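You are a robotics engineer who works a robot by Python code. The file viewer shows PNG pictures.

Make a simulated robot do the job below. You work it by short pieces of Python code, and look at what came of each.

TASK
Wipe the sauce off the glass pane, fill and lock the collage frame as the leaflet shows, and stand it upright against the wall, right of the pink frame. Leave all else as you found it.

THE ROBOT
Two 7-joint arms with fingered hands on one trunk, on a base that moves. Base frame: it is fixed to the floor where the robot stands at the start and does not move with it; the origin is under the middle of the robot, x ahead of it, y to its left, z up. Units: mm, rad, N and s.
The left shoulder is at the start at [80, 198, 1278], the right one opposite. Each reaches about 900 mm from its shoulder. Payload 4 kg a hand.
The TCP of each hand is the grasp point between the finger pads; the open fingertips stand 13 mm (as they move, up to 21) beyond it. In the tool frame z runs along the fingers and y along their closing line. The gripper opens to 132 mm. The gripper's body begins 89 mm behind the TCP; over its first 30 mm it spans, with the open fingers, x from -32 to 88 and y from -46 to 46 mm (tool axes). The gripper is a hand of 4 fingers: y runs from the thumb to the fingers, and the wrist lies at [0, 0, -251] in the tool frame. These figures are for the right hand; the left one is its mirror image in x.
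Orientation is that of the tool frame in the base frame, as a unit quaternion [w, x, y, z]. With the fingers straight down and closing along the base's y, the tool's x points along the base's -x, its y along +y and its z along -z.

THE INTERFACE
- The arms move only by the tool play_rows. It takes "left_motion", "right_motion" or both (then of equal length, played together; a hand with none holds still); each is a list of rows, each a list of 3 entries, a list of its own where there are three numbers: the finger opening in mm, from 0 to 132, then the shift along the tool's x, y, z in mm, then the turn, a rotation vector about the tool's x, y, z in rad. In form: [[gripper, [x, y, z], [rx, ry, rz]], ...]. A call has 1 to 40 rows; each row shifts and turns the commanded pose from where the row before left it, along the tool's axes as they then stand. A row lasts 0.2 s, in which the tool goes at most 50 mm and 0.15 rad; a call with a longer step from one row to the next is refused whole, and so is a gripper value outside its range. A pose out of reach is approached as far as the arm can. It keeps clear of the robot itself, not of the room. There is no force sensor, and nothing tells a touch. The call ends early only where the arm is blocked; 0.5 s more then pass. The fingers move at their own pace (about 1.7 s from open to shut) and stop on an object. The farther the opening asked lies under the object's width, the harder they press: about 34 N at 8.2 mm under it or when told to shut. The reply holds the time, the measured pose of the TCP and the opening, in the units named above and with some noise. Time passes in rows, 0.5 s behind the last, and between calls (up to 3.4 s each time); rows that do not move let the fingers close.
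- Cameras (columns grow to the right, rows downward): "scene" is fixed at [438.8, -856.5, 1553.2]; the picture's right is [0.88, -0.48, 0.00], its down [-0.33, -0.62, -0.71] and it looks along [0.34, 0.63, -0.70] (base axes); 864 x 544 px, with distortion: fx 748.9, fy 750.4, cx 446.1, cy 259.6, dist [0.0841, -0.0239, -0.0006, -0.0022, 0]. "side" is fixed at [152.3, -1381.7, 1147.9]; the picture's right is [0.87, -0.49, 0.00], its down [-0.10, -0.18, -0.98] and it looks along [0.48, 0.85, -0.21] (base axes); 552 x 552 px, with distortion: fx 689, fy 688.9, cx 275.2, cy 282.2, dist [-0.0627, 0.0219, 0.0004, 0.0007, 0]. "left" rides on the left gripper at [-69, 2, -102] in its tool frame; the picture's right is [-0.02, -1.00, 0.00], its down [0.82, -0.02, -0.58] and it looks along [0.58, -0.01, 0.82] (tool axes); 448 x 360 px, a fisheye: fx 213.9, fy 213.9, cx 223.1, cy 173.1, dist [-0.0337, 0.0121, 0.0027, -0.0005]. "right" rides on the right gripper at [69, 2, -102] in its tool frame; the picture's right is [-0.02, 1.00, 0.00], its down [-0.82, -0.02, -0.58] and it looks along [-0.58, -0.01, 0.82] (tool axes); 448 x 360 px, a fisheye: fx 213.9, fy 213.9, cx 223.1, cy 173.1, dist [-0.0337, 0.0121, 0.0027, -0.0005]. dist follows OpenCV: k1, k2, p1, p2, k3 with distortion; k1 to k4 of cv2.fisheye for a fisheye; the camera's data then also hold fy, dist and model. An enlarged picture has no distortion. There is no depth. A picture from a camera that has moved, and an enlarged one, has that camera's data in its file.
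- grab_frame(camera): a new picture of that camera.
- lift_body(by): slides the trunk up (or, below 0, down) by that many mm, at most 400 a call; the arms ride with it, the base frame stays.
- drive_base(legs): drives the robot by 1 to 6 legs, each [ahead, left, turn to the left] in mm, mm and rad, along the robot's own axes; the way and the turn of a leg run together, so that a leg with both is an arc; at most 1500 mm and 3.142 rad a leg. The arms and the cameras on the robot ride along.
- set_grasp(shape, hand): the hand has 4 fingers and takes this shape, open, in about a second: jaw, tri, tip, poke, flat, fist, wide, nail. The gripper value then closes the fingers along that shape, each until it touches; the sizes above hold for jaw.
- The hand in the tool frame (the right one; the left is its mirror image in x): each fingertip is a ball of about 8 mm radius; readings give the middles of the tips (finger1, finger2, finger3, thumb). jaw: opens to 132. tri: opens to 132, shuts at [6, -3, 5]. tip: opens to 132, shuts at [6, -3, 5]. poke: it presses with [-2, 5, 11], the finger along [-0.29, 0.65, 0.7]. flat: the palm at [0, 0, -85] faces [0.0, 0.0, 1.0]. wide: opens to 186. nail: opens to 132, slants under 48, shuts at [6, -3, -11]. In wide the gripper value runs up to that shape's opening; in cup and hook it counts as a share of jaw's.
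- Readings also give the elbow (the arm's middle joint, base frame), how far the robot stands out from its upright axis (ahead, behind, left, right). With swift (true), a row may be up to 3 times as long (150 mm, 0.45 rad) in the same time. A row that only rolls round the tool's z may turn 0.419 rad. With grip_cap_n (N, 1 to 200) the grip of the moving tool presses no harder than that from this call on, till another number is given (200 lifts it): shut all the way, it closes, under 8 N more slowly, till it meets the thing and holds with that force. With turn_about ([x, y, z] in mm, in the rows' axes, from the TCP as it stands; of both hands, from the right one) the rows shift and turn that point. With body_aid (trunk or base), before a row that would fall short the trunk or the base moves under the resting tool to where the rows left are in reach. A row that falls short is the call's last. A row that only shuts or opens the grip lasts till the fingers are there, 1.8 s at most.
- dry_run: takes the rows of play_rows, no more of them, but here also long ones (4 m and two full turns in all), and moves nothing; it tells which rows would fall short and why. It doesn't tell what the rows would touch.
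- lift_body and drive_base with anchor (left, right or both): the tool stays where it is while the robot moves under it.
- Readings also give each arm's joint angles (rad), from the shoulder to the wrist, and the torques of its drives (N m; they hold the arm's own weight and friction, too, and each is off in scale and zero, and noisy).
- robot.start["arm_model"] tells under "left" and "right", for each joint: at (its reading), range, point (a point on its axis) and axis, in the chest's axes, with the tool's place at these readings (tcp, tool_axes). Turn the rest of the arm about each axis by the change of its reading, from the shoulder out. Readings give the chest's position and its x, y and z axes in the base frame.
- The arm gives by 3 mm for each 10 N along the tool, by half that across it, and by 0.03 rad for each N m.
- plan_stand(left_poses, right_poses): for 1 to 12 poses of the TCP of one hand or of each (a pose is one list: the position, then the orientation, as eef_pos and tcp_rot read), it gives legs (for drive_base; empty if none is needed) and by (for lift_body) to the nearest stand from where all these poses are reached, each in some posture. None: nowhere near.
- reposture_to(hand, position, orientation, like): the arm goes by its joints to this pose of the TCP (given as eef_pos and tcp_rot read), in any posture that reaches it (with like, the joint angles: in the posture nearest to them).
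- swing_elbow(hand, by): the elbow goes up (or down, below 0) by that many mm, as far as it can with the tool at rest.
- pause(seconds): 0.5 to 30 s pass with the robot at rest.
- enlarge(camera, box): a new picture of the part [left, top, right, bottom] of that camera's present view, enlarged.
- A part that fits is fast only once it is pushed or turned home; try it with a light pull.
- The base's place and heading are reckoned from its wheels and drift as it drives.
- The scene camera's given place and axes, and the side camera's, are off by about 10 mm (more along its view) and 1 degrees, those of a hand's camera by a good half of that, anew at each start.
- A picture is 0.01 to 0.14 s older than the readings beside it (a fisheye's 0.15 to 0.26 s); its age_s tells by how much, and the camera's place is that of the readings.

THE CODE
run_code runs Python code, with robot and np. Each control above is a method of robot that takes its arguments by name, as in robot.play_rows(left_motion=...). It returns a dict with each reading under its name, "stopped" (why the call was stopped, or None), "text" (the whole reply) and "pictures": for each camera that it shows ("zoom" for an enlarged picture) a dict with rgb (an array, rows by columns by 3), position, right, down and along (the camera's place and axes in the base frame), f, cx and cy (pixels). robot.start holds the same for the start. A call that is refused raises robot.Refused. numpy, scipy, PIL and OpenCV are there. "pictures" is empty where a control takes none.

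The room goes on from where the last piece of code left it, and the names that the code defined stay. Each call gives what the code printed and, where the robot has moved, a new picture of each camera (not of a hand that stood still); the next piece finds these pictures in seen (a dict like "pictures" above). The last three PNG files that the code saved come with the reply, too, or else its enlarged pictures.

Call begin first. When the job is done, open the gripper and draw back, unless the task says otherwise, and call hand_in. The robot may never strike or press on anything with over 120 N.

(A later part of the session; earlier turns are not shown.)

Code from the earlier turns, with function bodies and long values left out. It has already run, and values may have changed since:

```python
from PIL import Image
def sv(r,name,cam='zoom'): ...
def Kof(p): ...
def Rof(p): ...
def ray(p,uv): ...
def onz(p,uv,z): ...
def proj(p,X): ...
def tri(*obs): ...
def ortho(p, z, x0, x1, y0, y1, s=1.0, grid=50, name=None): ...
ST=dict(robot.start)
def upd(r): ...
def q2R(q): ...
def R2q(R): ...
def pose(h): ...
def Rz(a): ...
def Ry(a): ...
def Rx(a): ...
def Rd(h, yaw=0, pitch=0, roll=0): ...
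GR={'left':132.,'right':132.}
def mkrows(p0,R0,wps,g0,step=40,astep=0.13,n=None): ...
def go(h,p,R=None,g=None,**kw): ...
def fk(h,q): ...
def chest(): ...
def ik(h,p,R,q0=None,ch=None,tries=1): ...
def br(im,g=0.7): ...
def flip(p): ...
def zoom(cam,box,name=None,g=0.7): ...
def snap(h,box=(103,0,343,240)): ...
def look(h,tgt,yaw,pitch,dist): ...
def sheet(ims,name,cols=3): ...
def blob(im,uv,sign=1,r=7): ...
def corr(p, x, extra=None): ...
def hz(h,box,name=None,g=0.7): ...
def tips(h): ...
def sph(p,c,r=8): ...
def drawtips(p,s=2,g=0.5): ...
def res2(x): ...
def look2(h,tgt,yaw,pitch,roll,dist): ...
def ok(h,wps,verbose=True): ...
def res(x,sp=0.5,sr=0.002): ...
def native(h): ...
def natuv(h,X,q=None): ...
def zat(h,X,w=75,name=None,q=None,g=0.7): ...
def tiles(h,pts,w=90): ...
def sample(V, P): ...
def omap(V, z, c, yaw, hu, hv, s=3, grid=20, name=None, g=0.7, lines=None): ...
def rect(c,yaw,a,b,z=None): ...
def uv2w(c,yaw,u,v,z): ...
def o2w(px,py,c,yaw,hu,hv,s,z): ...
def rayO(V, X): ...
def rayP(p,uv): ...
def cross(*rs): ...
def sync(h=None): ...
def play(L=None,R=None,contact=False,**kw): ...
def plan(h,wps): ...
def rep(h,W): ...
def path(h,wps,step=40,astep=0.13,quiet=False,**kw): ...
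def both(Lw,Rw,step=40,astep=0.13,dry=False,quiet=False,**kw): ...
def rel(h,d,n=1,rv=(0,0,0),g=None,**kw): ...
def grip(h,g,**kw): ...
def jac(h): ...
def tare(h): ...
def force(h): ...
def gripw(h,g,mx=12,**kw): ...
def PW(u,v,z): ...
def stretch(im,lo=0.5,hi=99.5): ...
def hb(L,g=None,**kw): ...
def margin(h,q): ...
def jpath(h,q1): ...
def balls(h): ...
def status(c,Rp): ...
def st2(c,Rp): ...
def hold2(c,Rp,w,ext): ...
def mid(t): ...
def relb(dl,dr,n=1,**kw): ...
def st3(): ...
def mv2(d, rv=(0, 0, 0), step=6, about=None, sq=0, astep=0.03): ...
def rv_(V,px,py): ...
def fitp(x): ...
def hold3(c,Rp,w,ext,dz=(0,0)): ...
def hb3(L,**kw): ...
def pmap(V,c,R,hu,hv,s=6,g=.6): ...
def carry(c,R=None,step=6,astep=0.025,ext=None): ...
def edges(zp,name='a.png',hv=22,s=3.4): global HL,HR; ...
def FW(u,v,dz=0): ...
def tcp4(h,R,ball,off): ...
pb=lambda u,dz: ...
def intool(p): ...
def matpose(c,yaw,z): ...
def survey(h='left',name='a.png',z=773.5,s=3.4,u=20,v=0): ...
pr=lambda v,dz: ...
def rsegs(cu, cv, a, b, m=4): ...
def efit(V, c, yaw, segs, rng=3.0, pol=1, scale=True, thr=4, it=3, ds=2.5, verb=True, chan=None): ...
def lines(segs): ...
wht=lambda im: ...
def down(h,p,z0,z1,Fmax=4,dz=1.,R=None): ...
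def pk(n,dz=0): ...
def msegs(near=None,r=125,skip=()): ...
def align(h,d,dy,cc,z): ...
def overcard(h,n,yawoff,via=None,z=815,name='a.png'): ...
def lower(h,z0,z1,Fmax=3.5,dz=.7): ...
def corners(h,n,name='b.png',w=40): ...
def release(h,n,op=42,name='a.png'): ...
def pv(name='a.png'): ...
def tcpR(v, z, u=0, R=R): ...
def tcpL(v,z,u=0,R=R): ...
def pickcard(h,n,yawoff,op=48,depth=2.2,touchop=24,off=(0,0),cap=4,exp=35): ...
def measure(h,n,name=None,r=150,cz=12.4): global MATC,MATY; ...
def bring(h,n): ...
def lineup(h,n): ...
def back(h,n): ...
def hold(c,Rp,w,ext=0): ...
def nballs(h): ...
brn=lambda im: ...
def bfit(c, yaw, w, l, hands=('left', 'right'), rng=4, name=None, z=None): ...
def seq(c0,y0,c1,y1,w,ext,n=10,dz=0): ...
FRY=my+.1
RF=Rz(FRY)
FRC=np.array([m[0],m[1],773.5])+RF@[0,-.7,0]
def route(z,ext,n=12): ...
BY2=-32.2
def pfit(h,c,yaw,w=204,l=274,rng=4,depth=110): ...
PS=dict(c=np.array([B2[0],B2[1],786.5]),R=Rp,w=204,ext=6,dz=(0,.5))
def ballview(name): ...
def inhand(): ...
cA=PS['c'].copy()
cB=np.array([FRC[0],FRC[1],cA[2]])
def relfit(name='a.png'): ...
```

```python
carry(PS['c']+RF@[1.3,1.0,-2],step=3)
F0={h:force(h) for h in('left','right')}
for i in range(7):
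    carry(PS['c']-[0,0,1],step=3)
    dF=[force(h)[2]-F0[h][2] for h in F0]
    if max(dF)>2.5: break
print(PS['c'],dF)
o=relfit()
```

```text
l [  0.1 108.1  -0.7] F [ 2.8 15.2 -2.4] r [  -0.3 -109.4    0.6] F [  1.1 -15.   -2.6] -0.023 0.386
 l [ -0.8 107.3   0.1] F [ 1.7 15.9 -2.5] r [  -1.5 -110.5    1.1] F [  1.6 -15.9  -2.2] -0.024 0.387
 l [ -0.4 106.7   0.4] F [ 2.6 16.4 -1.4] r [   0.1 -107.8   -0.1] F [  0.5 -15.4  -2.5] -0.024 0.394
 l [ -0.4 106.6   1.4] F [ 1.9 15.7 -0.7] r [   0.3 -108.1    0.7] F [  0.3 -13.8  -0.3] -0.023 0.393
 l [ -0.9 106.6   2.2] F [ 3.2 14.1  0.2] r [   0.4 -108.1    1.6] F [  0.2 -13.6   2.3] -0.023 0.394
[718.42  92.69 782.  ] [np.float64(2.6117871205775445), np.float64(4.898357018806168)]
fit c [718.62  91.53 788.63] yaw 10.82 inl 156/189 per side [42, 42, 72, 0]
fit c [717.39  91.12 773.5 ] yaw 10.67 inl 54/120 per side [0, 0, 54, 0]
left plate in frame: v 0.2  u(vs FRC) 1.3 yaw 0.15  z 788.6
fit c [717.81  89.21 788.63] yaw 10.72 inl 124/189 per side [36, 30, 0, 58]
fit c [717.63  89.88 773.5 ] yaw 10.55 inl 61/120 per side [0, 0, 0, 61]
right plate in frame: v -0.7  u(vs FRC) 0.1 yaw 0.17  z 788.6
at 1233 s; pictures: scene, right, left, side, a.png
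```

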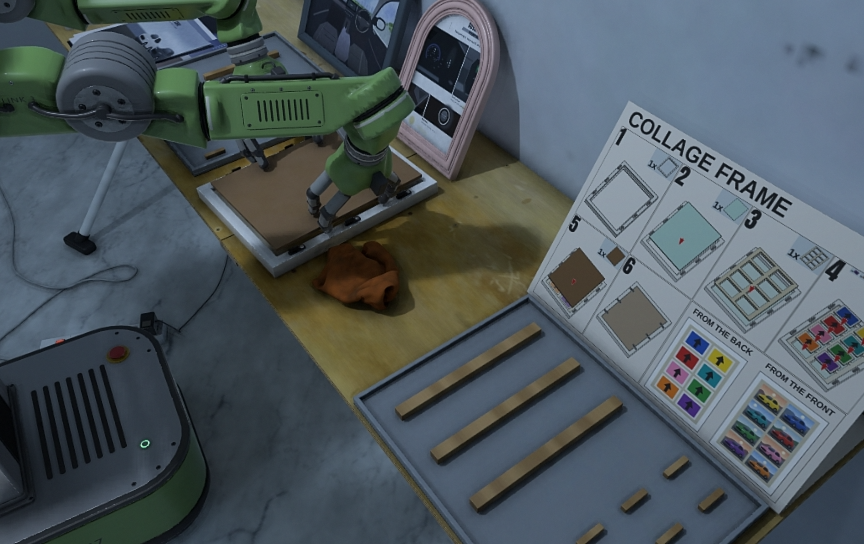

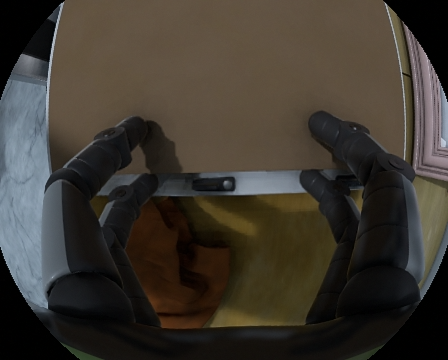

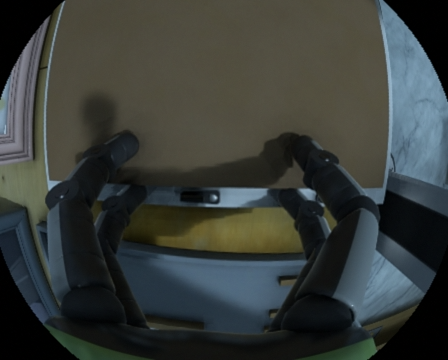

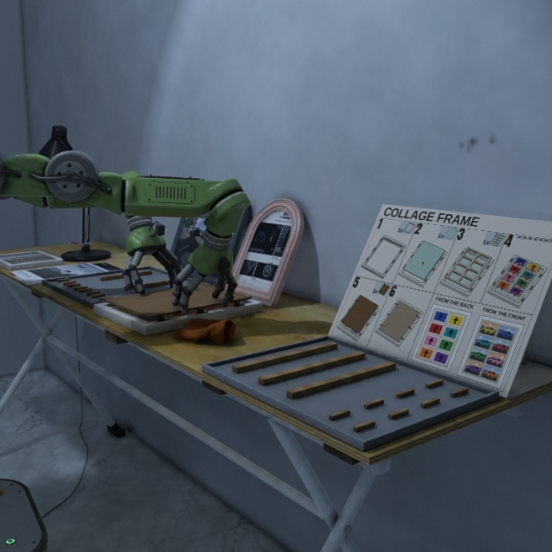

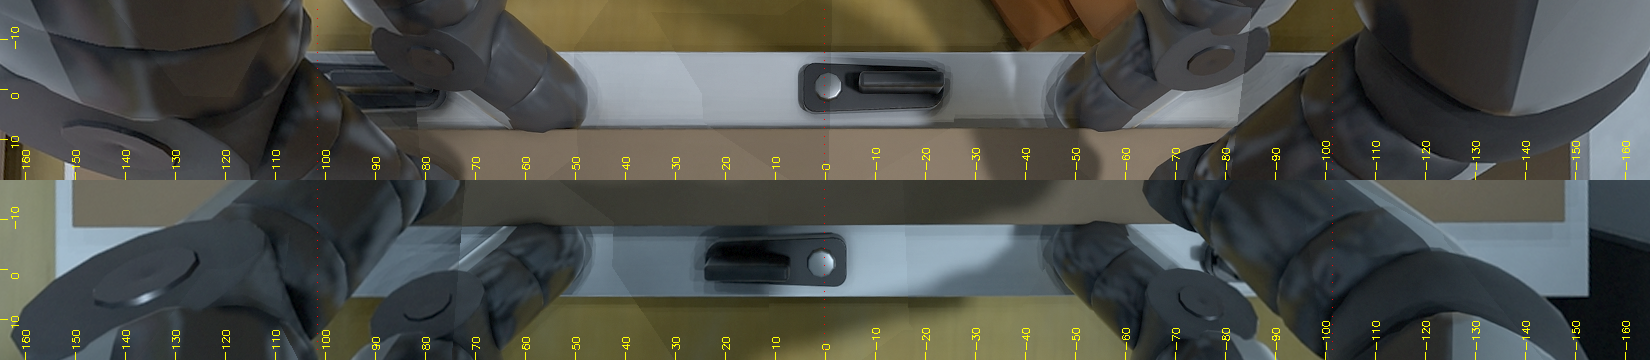

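```python
carry(PS['c']+[0,0,1.3],step=3)
carry(PS['c']+RF@[-.7,.2,0],Rz(FRY-.12),step=3)
carry(PS['c']+[0,0,-.3],ext=-4.5)
hb3([hold3(PS['c'],PS['R'],204,2.5,PS['dz'])],contact=True,quiet=True,step=20)
hb3([hold3(PS['c']+[0,0,10],PS['R'],204,3,PS['dz']),hold3(PS['c']+[0,0,70],PS['R'],204,10,PS['dz'])],contact=True,step=15)
upd(robot.pause(seconds=.5))
ims=[omap(tiles(h,rect(FRC,FRY,335,265),110),773.5,FRC,FRY,170,135,2.8,20) for h in('left','right')]
Image.fromarray(np.hstack(ims)).save('a.png')
Image.fromarray(br(zoom('scene',(185,100,455,290))['rgb'],.7)).save('b.png')
```

```text
l [ -0.2 106.5   0.9] F [ 2.5 15.6 -1. ] r [   0.2 -109.2    1.1] F [  1.  -15.1  -0.6] -0.023 0.394
 l [  0.  106.6   1.3] F [ 2.6 15.5 -0.2] r [   0.  -108.6    0.2] F [  1.  -14.9  -0.5] -0.024 0.386
 l [ -1.  108.    1.3] F [ 2.1  8.2 -1. ] r [  -0.1 -108.5    0.4] F [ 1.3 -8.6  0.5] -0.031 0.394
left at [697.3 198.6 866.9] err [-1.14  1.81  0.79] rot [ 0.15  0.09 -0.04] open 87.8
right at [737.7 -10.7 865.3] err [0.75 0.58 0.83] rot [-0.06 -0.02  0.07] open 88.6
at 1240 s; pictures: scene, right, left, side, a.png, b.png
```

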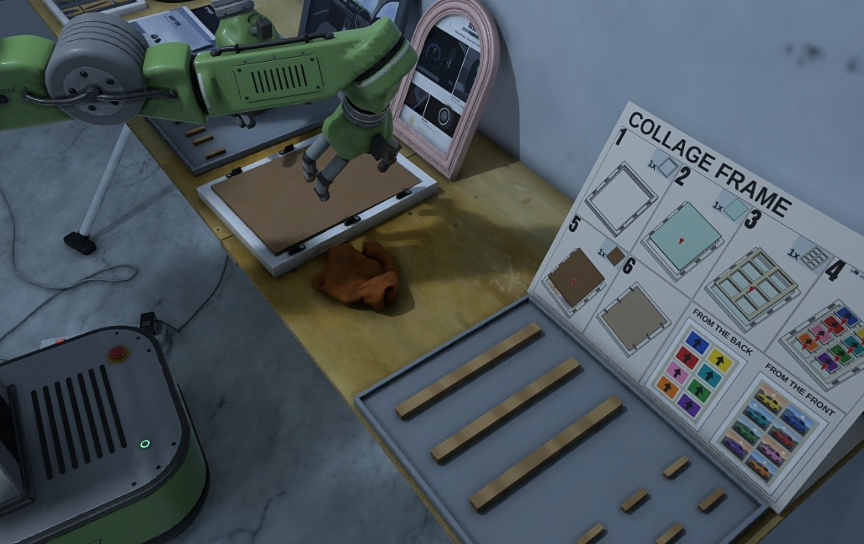

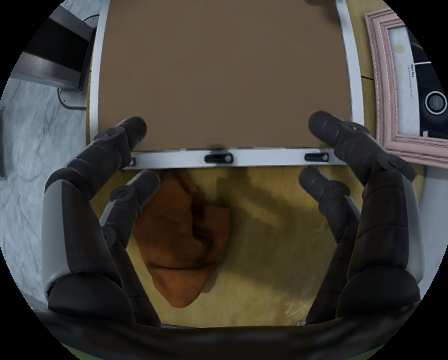

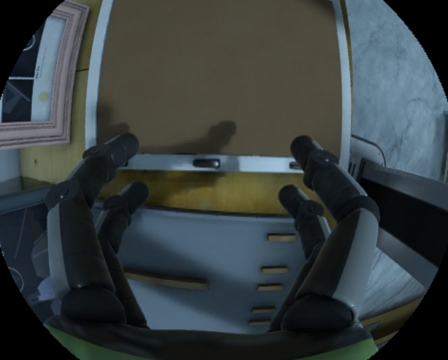

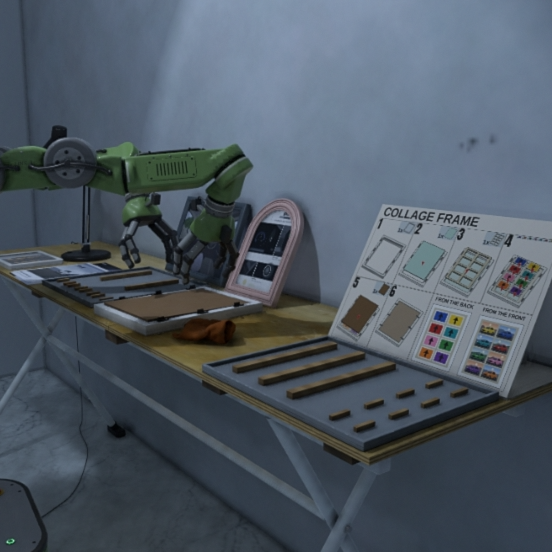

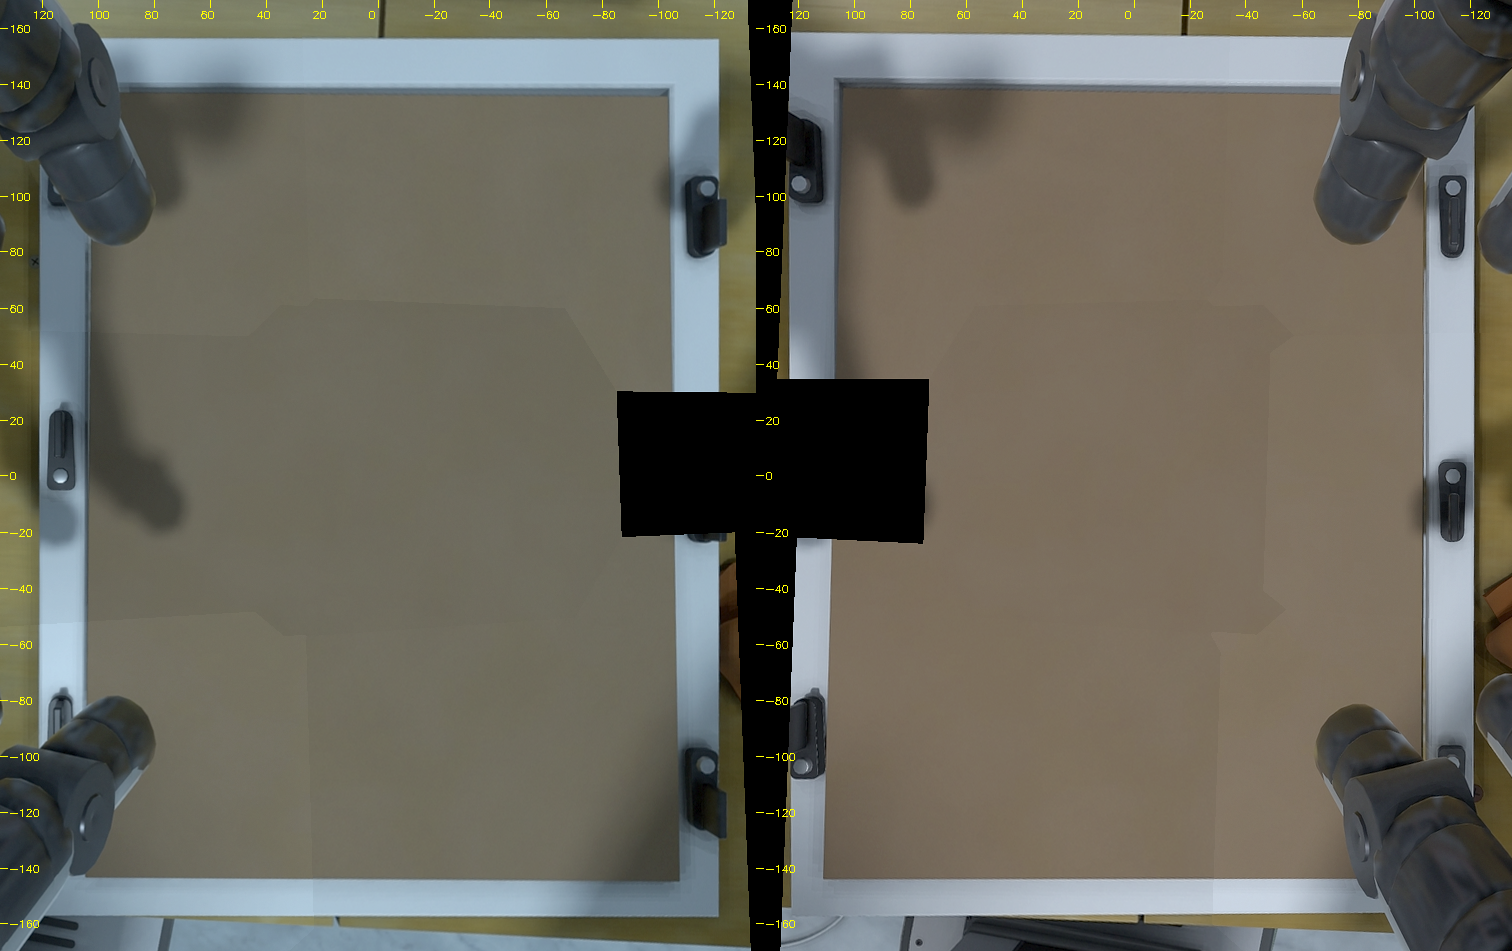

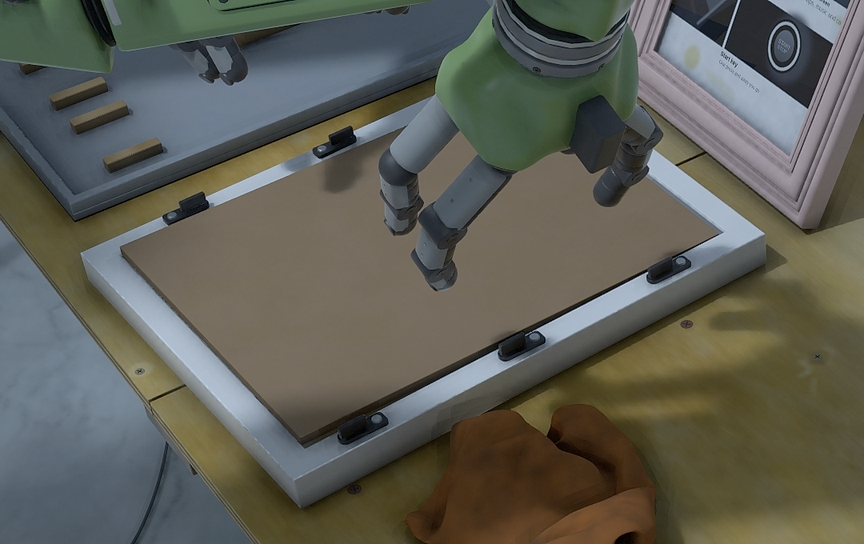

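```python
path('right',[(FW(10,-230,130),Rd('right',FRY-90),88)])
h='left';R=Rd(h,FRY)
def tcpF(u,z,v=0,R=R): 
    b=FW(u,v);b[2]=z;return b-R@[18,0,5]
W=[(FW(-80,60,100),Rd(h,FRY+45,-10),88),(tcpF(-153,830),R,88)]
assert ok(h,W+[(tcpF(-153,783),R,88)]);path(h,W)
for z in (805,797,793,791): go(h,tcpF(-152,z),R,step=10,quiet=True)
print(ST['left_joint angles'],np.round((tips(h)-FRC)@RF,1).tolist())
tare(h)
for z in (788,786,785,784,783):
    go(h,tcpF(-152,z),contact=True,quiet=True);F=force(h)@RF;print(z,np.round(F,1),np.round((tips(h)[1:3]-FRC)@RF,1).tolist())
    if F[2]>2: break
V=tiles(h,rect(FW(-130,0),FRY,70,260),100)
omap(V,773.5,FW(-130,0),FRY,50,135,5,10,'a.png');print((V['position']-FRC)@RF)
```

```text
right at [ 768.3 -131.9  903.9] err [-1.19  0.86  0.4 ] rot [ 0.09 -0.07  0.02] open 88.6
left at [549.   60.2 835.9] err [-0.25  0.21  0.9 ] rot [-0.12  0.1  -0.39] open 87.8
[-0.923, 0.169, 1.117, 0.326, 0.648, -1.965, 0.18] [[-188.3, -51.6, 18.7], [-152.3, -51.8, 17.9], [-151.6, 51.5, 17.0], [-189.1, 52.6, 17.5]]
788 [ 0.   0.3 -0.3] [[-154.3, -51.6, 15.0], [-153.6, 51.7, 14.1]]
786 [ 0.1  0.4 -0.2] [[-152.2, -51.5, 12.2], [-151.5, 51.8, 11.3]]
785 [-0.2  0.6  0.7] [[-153.7, -51.7, 11.8], [-153.0, 51.6, 10.9]]
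784 [0.3 0.2 0.4] [[-153.5, -52.1, 10.8], [-152.8, 51.2, 9.9]]
783 [-0.   0.4  0.5] [[-151.6, -50.7, 10.4], [-150.9, 52.6, 9.5]]
[-244.04    5.65  115.87]
at 1249 s; pictures: scene, right, left, side, a.png
```

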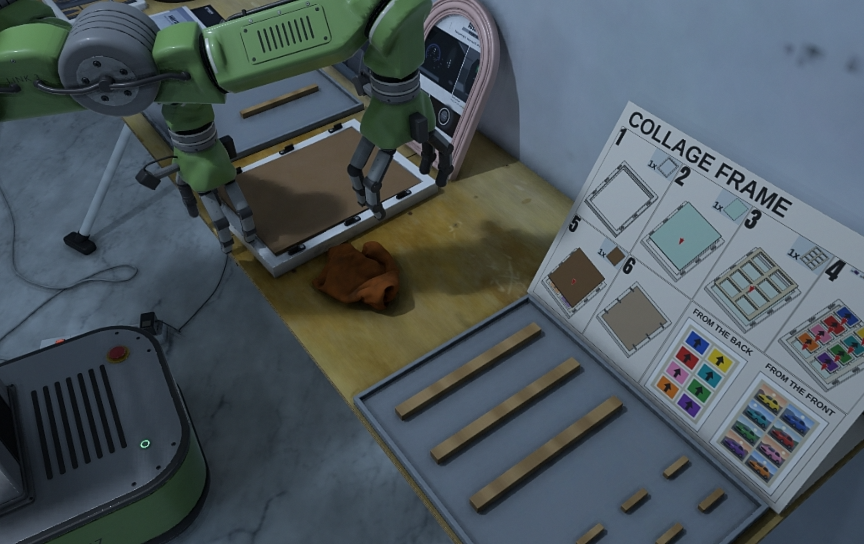

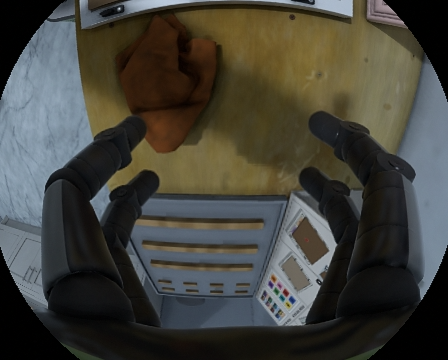

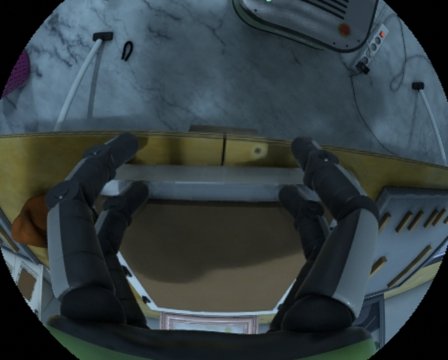

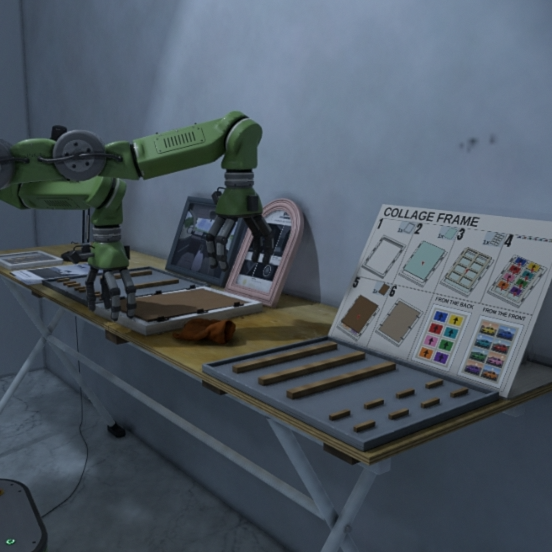

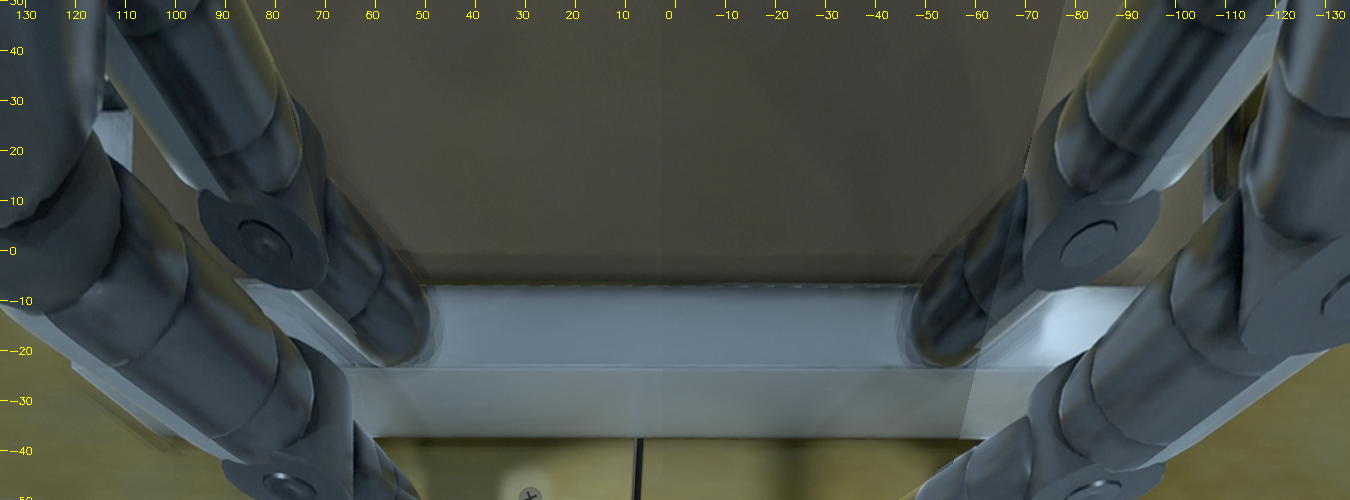

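```python
tare(h)
for u in np.arange(-150,-141.9,1):
    go(h,tcpF(u,782.7),contact=True,quiet=True);F=force(h)@RF;print(u,np.round(F,1))
    if abs(F[0])>4: break
V=tiles(h,rect(FW(-130,0),FRY,70,260),100)
omap(V,773.5,FW(-130,0),FRY,50,135,5,10,'a.png')
Image.fromarray(br(zoom('scene',(185,100,455,290))['rgb'],.7)).save('b.png')
```

```text
-150.0 [ 0.3 -0.4  1.1]
-149.0 [ 0.7 -0.8  0.5]
-148.0 [ 0.6 -0.6  0.2]
-147.0 [ 0.4 -0.6 -0.3]
-146.0 [ 0.  -0.1  0.7]
-145.0 [ 0.4 -0.8  0.3]
-144.0 [ 0.2 -1.2 -1.1]
-143.0 [ 0.2 -0.1  0.4]
-142.0 [ 0.6 -0.6  0.3]
at 1254 s; pictures: scene, left, side, a.png, b.png
```

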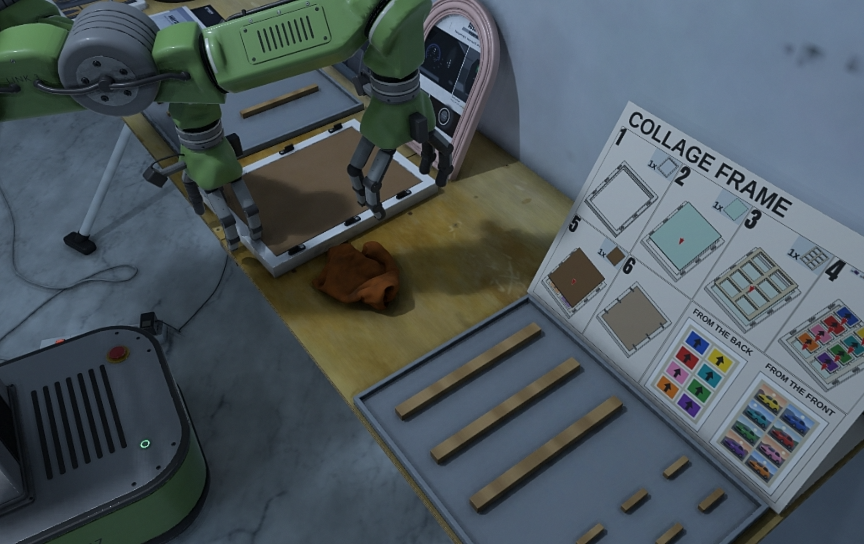

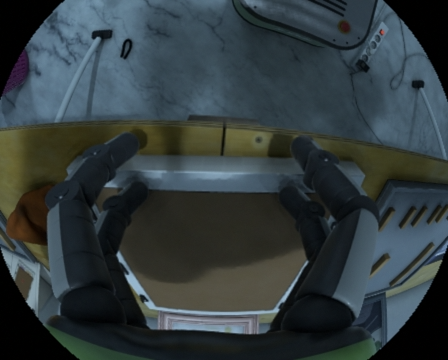

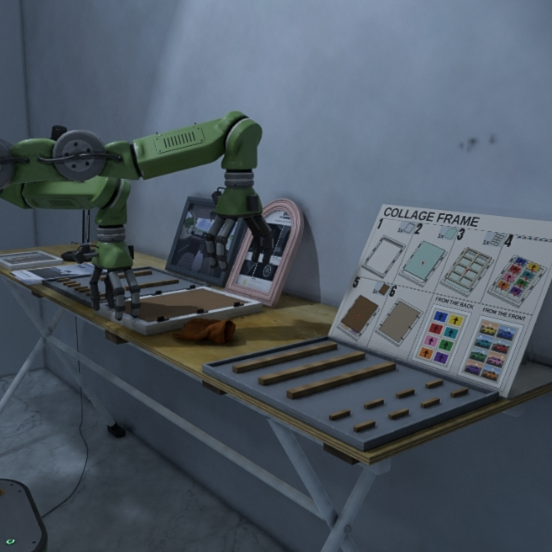

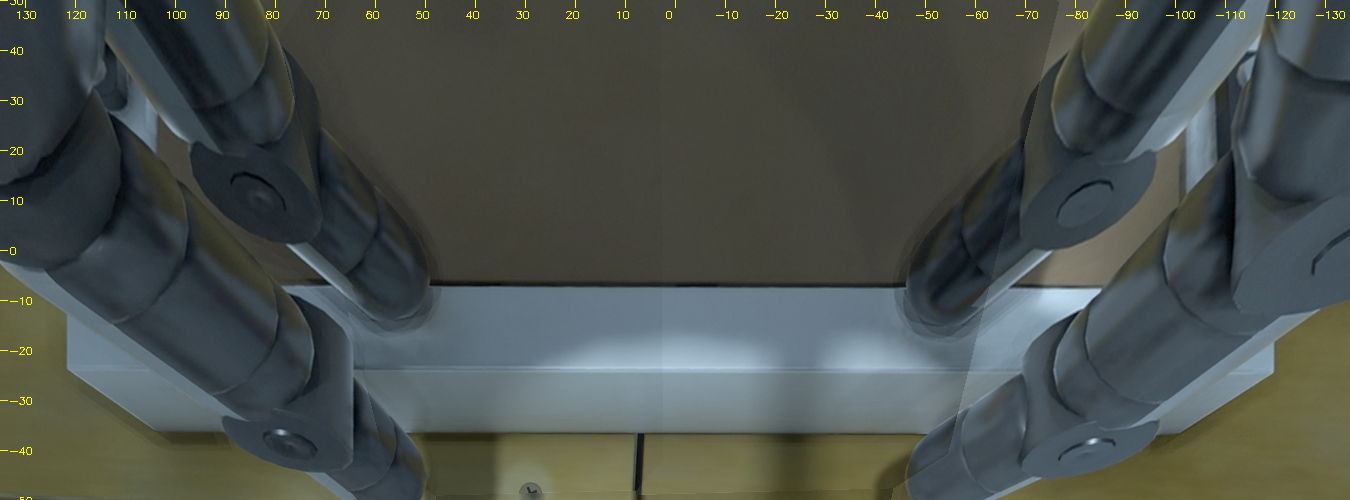

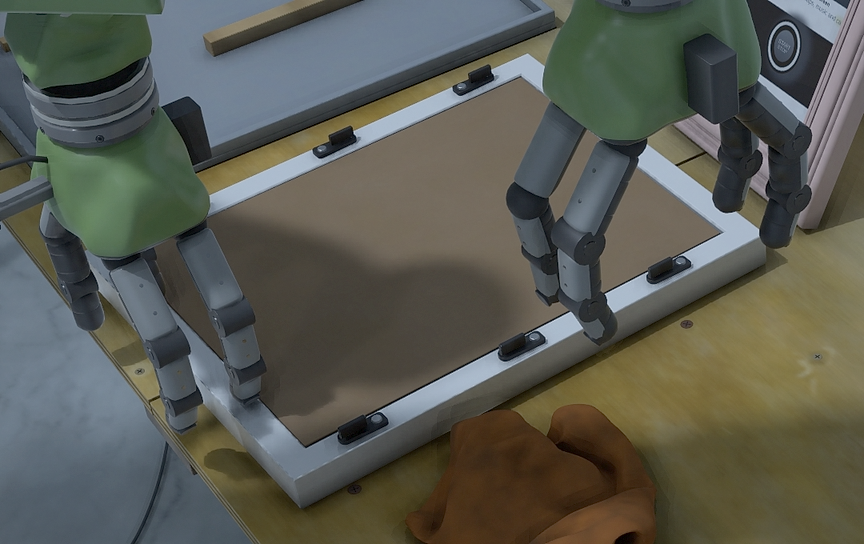

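```python
h='left'
go(h,tcpF(-146,800),step=8,contact=True,quiet=True)
W=[(FW(-100,0,90),Rd(h,FRY,-6),120),(FW(20,0,120),Rd(h,FRY,-12),132)]
assert ok(h,W);path(h,W);upd(robot.pause(seconds=.5))
OUT=rsegs(0,0,312,242,6)
def ffit(h,name='a.png',z=777,rng=4):
    global FRC,FRY,RF
    V=tiles(h,rect(FRC,FRY,335,265),100)
    c,y=efit(V,FRC,FRY,OUT,rng=rng,pol=-1,chan=lambda im:im[...,2],it=4)
    FRC=np.array([c[0],c[1],773.5]);FRY=y;RF=Rz(y)
    if name: omap(V,c[2]+z-773.5,c,y,165,135,3.2,10,name,lines=[[(u,s*105),(u,s*122)] for u in(-101.5,0,101.5) for s in(1,-1)]+[[(u-8,s*113.7),(u+8,s*113.7)] for u in(-101.5,0,101.5) for s in(1,-1)])
    return V
V=ffit(h)
r=upd(robot.set_grasp(shape='poke',hand=h));sync();GR[h]=ST[h+'_opening'];print(ST[h+'_opening'],ST[h+'_fingertips'])
```

```text
left hand would fall short: row 7 (row 7: the arm is stretched; short by 17.0 mm and 0.017 rad; no clear posture reaches the last pose from here; it does with the base 100.0 mm ahead and 0.0 to the left; it does with the tool turned by [-0.14, -0.209, 0.035] rad about the base axes; with body_aid the robot looks for a place from which the rows are in reach)
Traceback (most recent call last):
  File "code185", line 4, in <module>
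    assert ok(h,W);path(h,W);upd(robot.pause(seconds=.5))
           ~~^^^^^
AssertionError
at 1255 s; pictures: scene, left, side
```

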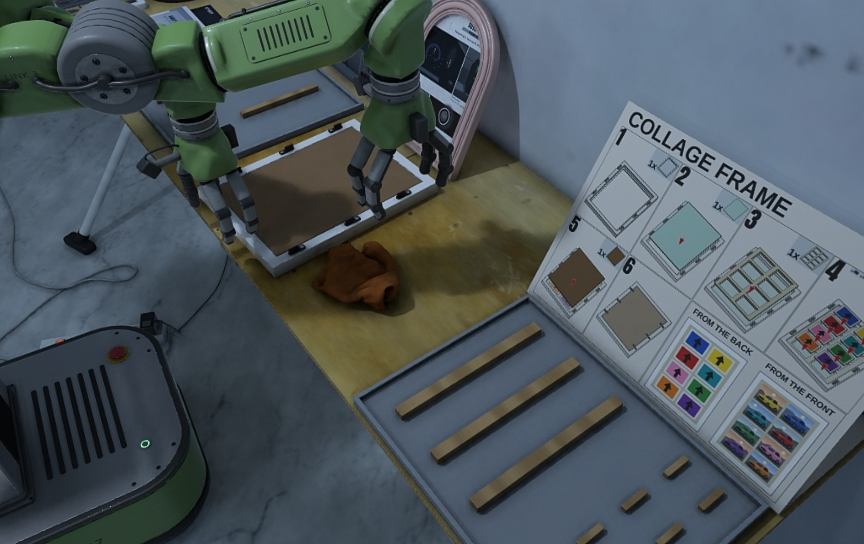

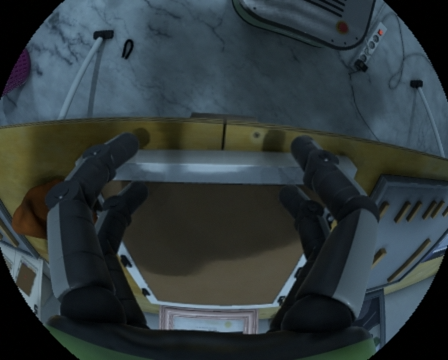

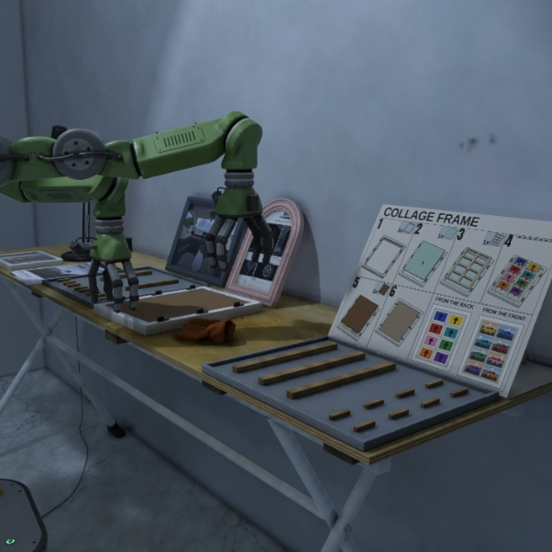

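```python
h='left'
path(h,[(FW(-100,20,90),Rd(h,FRY,-4),120),(FW(-40,120,120),Rd(h,FRY,-6),132)])
r=upd(robot.drive_base(legs=[[15,-125,0]]));sync();print(r['stopped'],chest()[0])
W=[(FW(10,0,120),Rd(h,FRY,-10),132)]
assert ok(h,W);path(h,W);upd(robot.pause(seconds=.5))
OUT=rsegs(0,0,312,242,6)
def ffit(h,name='a.png',z=777,rng=4):
    global FRC,FRY,RF
    V=tiles(h,rect(FRC,FRY,335,265),100)
    c,y=efit(V,FRC,FRY,OUT,rng=rng,pol=-1,chan=lambda im:im[...,2],it=4)
    FRC=np.array([c[0],c[1],773.5]);FRY=y;RF=Rz(y)
    if name: omap(V,c[2]+z-773.5,c,y,165,135,3.2,10,name,lines=[[(u,s*105),(u,s*122)] for u in(-101.5,0,101.5) for s in(1,-1)]+[[(u-8,s*113.7),(u+8,s*113.7)] for u in(-101.5,0,101.5) for s in(1,-1)])
    return V
V=ffit(h,rng=5)
r=upd(robot.set_grasp(shape='poke',hand=h));sync();GR[h]=ST[h+'_opening'];print(ST[h+'_opening'],ST[h+'_fingertips'])
```

```text
left at [654.6 203.4 893.6] err [-1.33  1.35  0.1 ] rot [ 0.06  0.22 -0.26] open 130.8
None [ 181.5  141.3 1260.8]
left at [727.8  95.2 893.7] err [0.64 1.89 0.2 ] rot [ 0.11  0.03 -0.13] open 130.9
fit c [718.8   90.34 774.45] yaw 10.65 inl 384/424 per side [77, 84, 120, 103]
0.0 [[-18.7, 7.5, -30.8], [18.7, 9.9, -31.9], [18.0, -9.1, -30.2], [-1.3, 2.0, 5.2]]
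at 1262 s; pictures: scene, right, left, side, a.png
```

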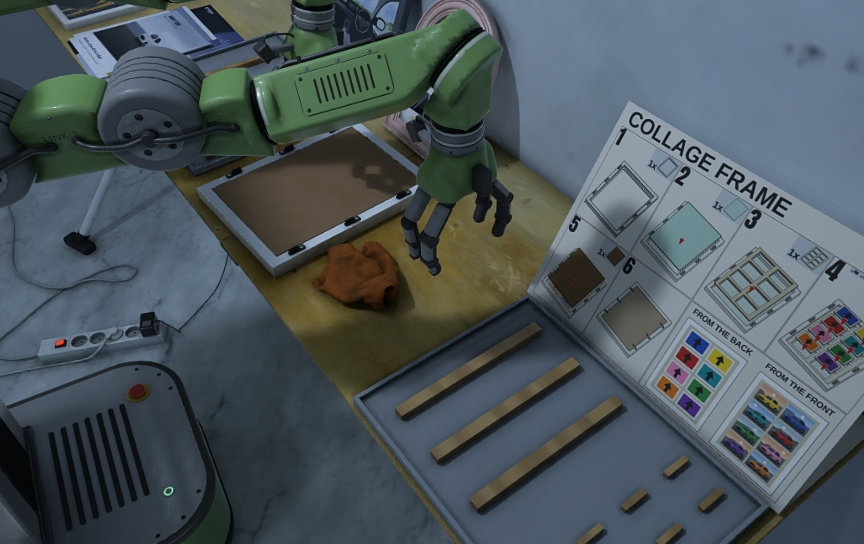

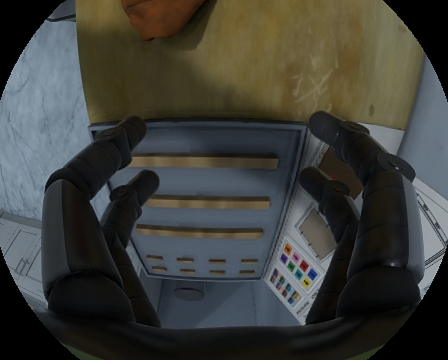

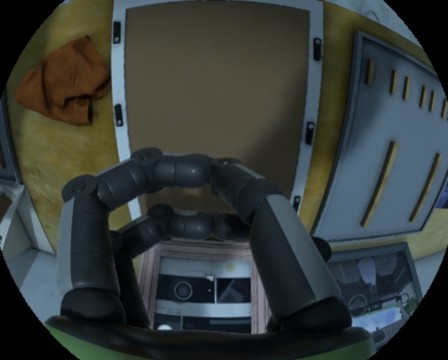

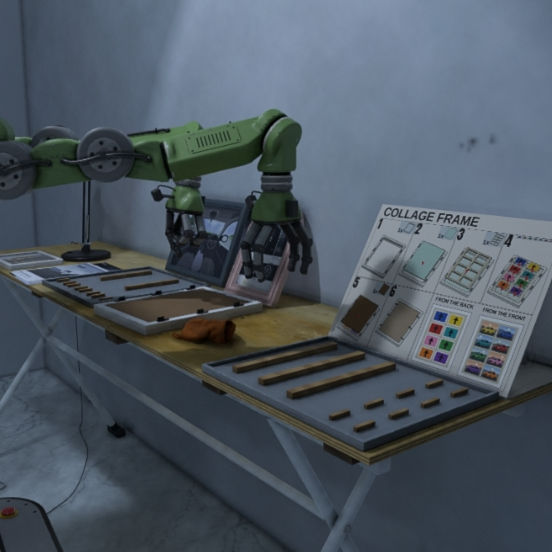

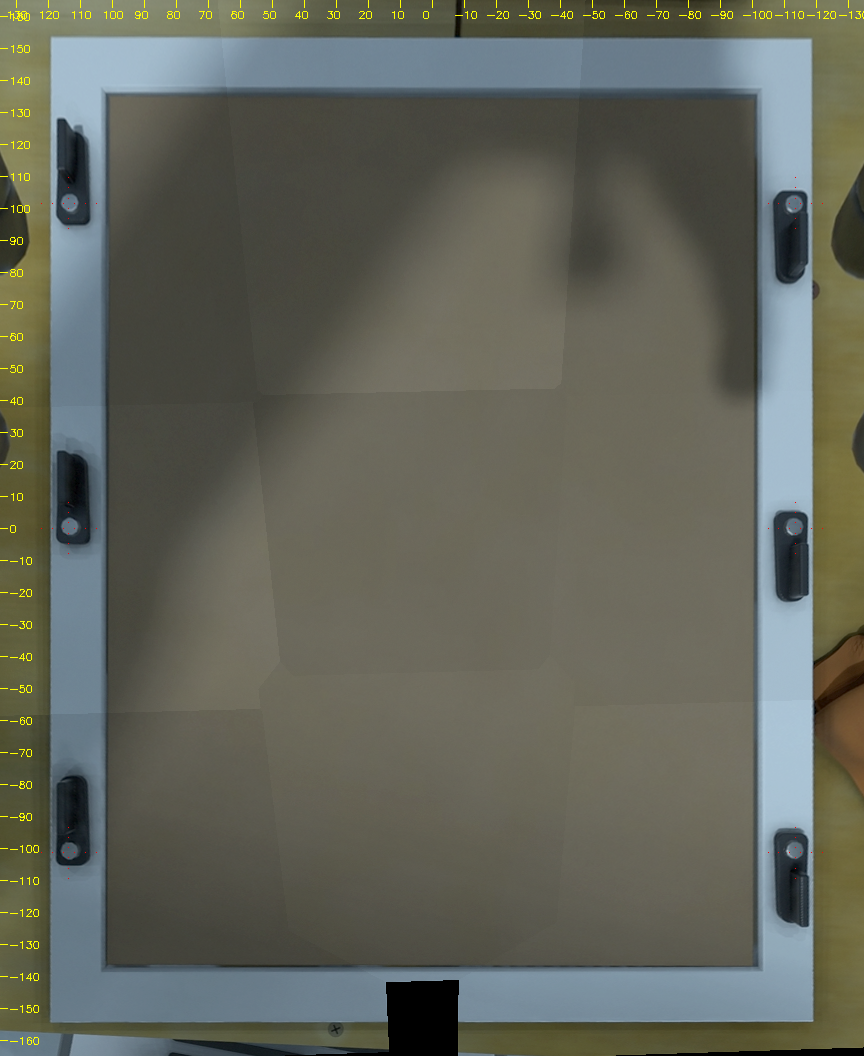

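```python
TIPO={'left':np.array([-1.3,2.,5.2]),'right':np.array([1.3,2.,5.2])}
CLIP={'Ln':(-101,113.2,0),'Lm':(.5,113.2,0),'Lf':(101.5,113.2,0),'Rn':(-101,-113.2,180),'Rm':(.5,-113.2,180),'Rf':(101.5,-113.2,180)}
def cb(n,a,off=10,z=784,r=17):
    u,v,h0=CLIP[n];b=FW(u,v)+Rz(FRY+h0-a)@[r,off,0];b[2]=z;return b
def tp(h,b,R): return b-R@TIPO[h]
def ptip(h): p,R=pose(h);return p+R@TIPO[h]
def capproach(h,n,R):
    W=[(tp(h,cb(n,0,14,830),R),R)];assert ok(h,W+[(tp(h,cb(n,0,14),R),R),(tp(h,cb(n,90),R),R)]);path(h,W,quiet=True)
    for z in (805,797,794,792): go(h,tp(h,cb(n,0,14,z),R),R,step=10,quiet=True)
    tare(h)
    for z in (788,784): go(h,tp(h,cb(n,0,14,z),R),contact=True,quiet=True)
    print(n,'tip',np.round((ptip(h)-FRC)@RF,1),'F',np.round(force(h)@RF,1));tare(h)
def csweep(h,n,R,angs,Fmax=8):
    for a in angs:
        go(h,tp(h,cb(n,a),R),R,contact=True,quiet=True,step=2.5);F=force(h)@RF
        print(a,np.round(F,1),np.round((ptip(h)-cb(n,a))@RF,1))
        if np.linalg.norm(F)>Fmax: print('FORCE');return False
    return True
h='left';R=Rd(h,FRY-45)
capproach(h,'Lm',R);csweep(h,'Lm',R,[0,8,16,24,32])
Image.fromarray(br(zoom('scene',(185,100,455,290))['rgb'],.7)).save('b.png')
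V=tiles(h,rect(FW(0,113),FRY,90,90),90);omap(V,777,FW(0,113),FRY,50,60,6,10,'a.png');None
```

```text
Lm tip [ 16.  127.3  10.3] F [-0.5  0.4 -0.2]
0 [ 1.1 -0.2 -1. ] [-0.8  0.7 -1. ]
8 [ 0.8 -0.2 -0.3] [-0.5 -0.5 -0.7]
16 [-0.1  1.4  1.9] [-1.2  0.7  0.8]
24 [1.2 0.6 1.4] [-0.5  0.9 -0.7]
32 [0.1 0.5 1.2] [ 0.1  0.2 -0.3]
at 1272 s; pictures: scene, left, side, b.png, a.png
```

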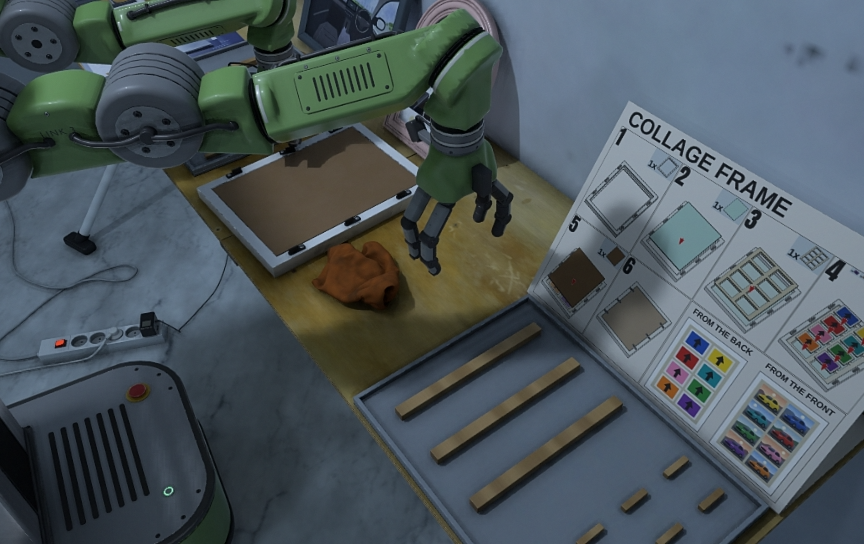

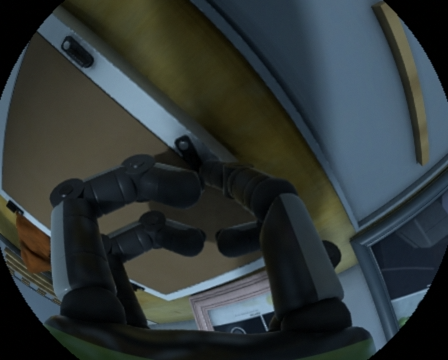

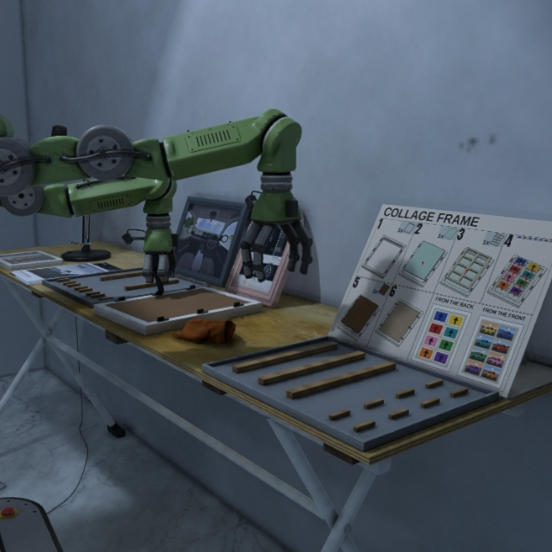

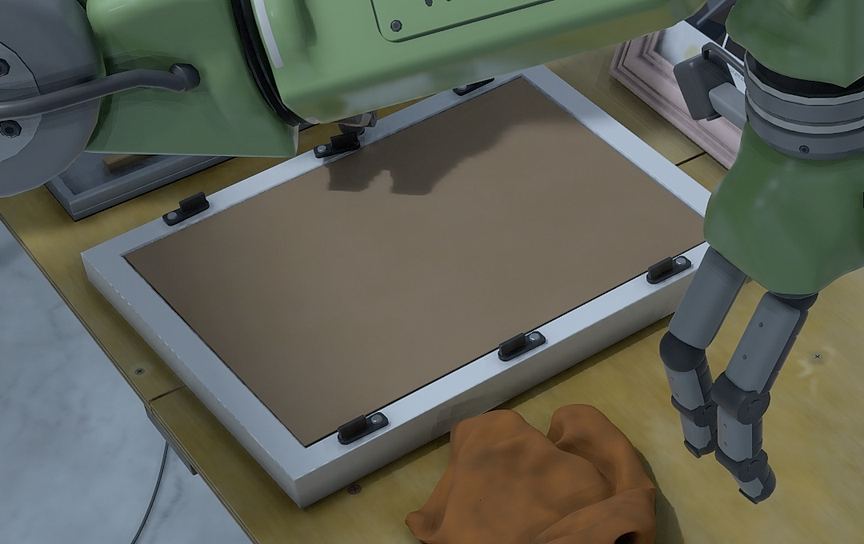

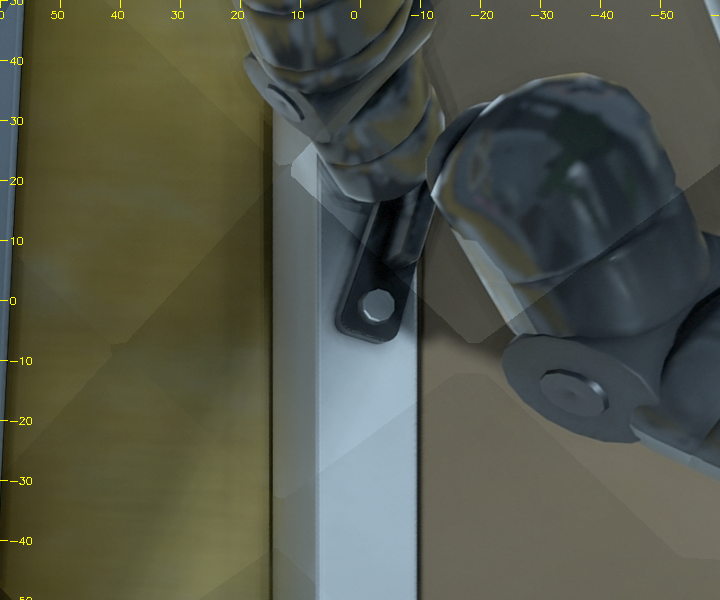

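```python
def cb(n,a,off=9,z=783.2,r=16.5):
    u,v,h0=CLIP[n];b=FW(u,v)+Rz(FRY+h0-a)@[r,off,0];b[2]=z;return b
def cleave(h,n,R,a):
    go(h,tp(h,cb(n,a,12,784.5),R),R,contact=True,quiet=True,step=3);go(h,tp(h,cb(n,a,13,800),R),R,contact=True,quiet=True,step=8)
    go(h,tp(h,cb(n,a,13,830),R),R,quiet=True,step=20)
def cview(h,n,name='a.png'):
    u,v,h0=CLIP[n];upd(robot.pause(seconds=.5));V=tiles(h,rect(FW(u,v),FRY,70,70),90)
    return omap(V,777.5,FW(u,v),FRY,35,35,6,10,name,lines=[[(0,30),(0,-30)]])
csweep(h,'Lm',R,[40,48,56,64,72,80,88,96]);cleave(h,'Lm',R,96)
cview(h,'Lm');None
```

```text
40 [0.6 0.8 2.3] [0.1 1.8 1.5]
48 [0.2 1.  2.5] [ 0.1  0.3 -0.9]
56 [1.6 0.9 1.8] [-1.1  0.5 -0.4]
64 [0.6 1.1 3. ] [ 1.1 -0.2  1.1]
72 [ 2.4 -0.1 -0.4] [-0.8 -0.2  1.2]
80 [1.4 0.7 1.3] [-1.5 -0.3  0.8]
88 [ 2.7 -0.5  0.1] [0.4 1.4 0.5]
96 [1.2 0.3 2.4] [0.5 1.4 1.7]
at 1281 s; pictures: scene, left, side, a.png
```

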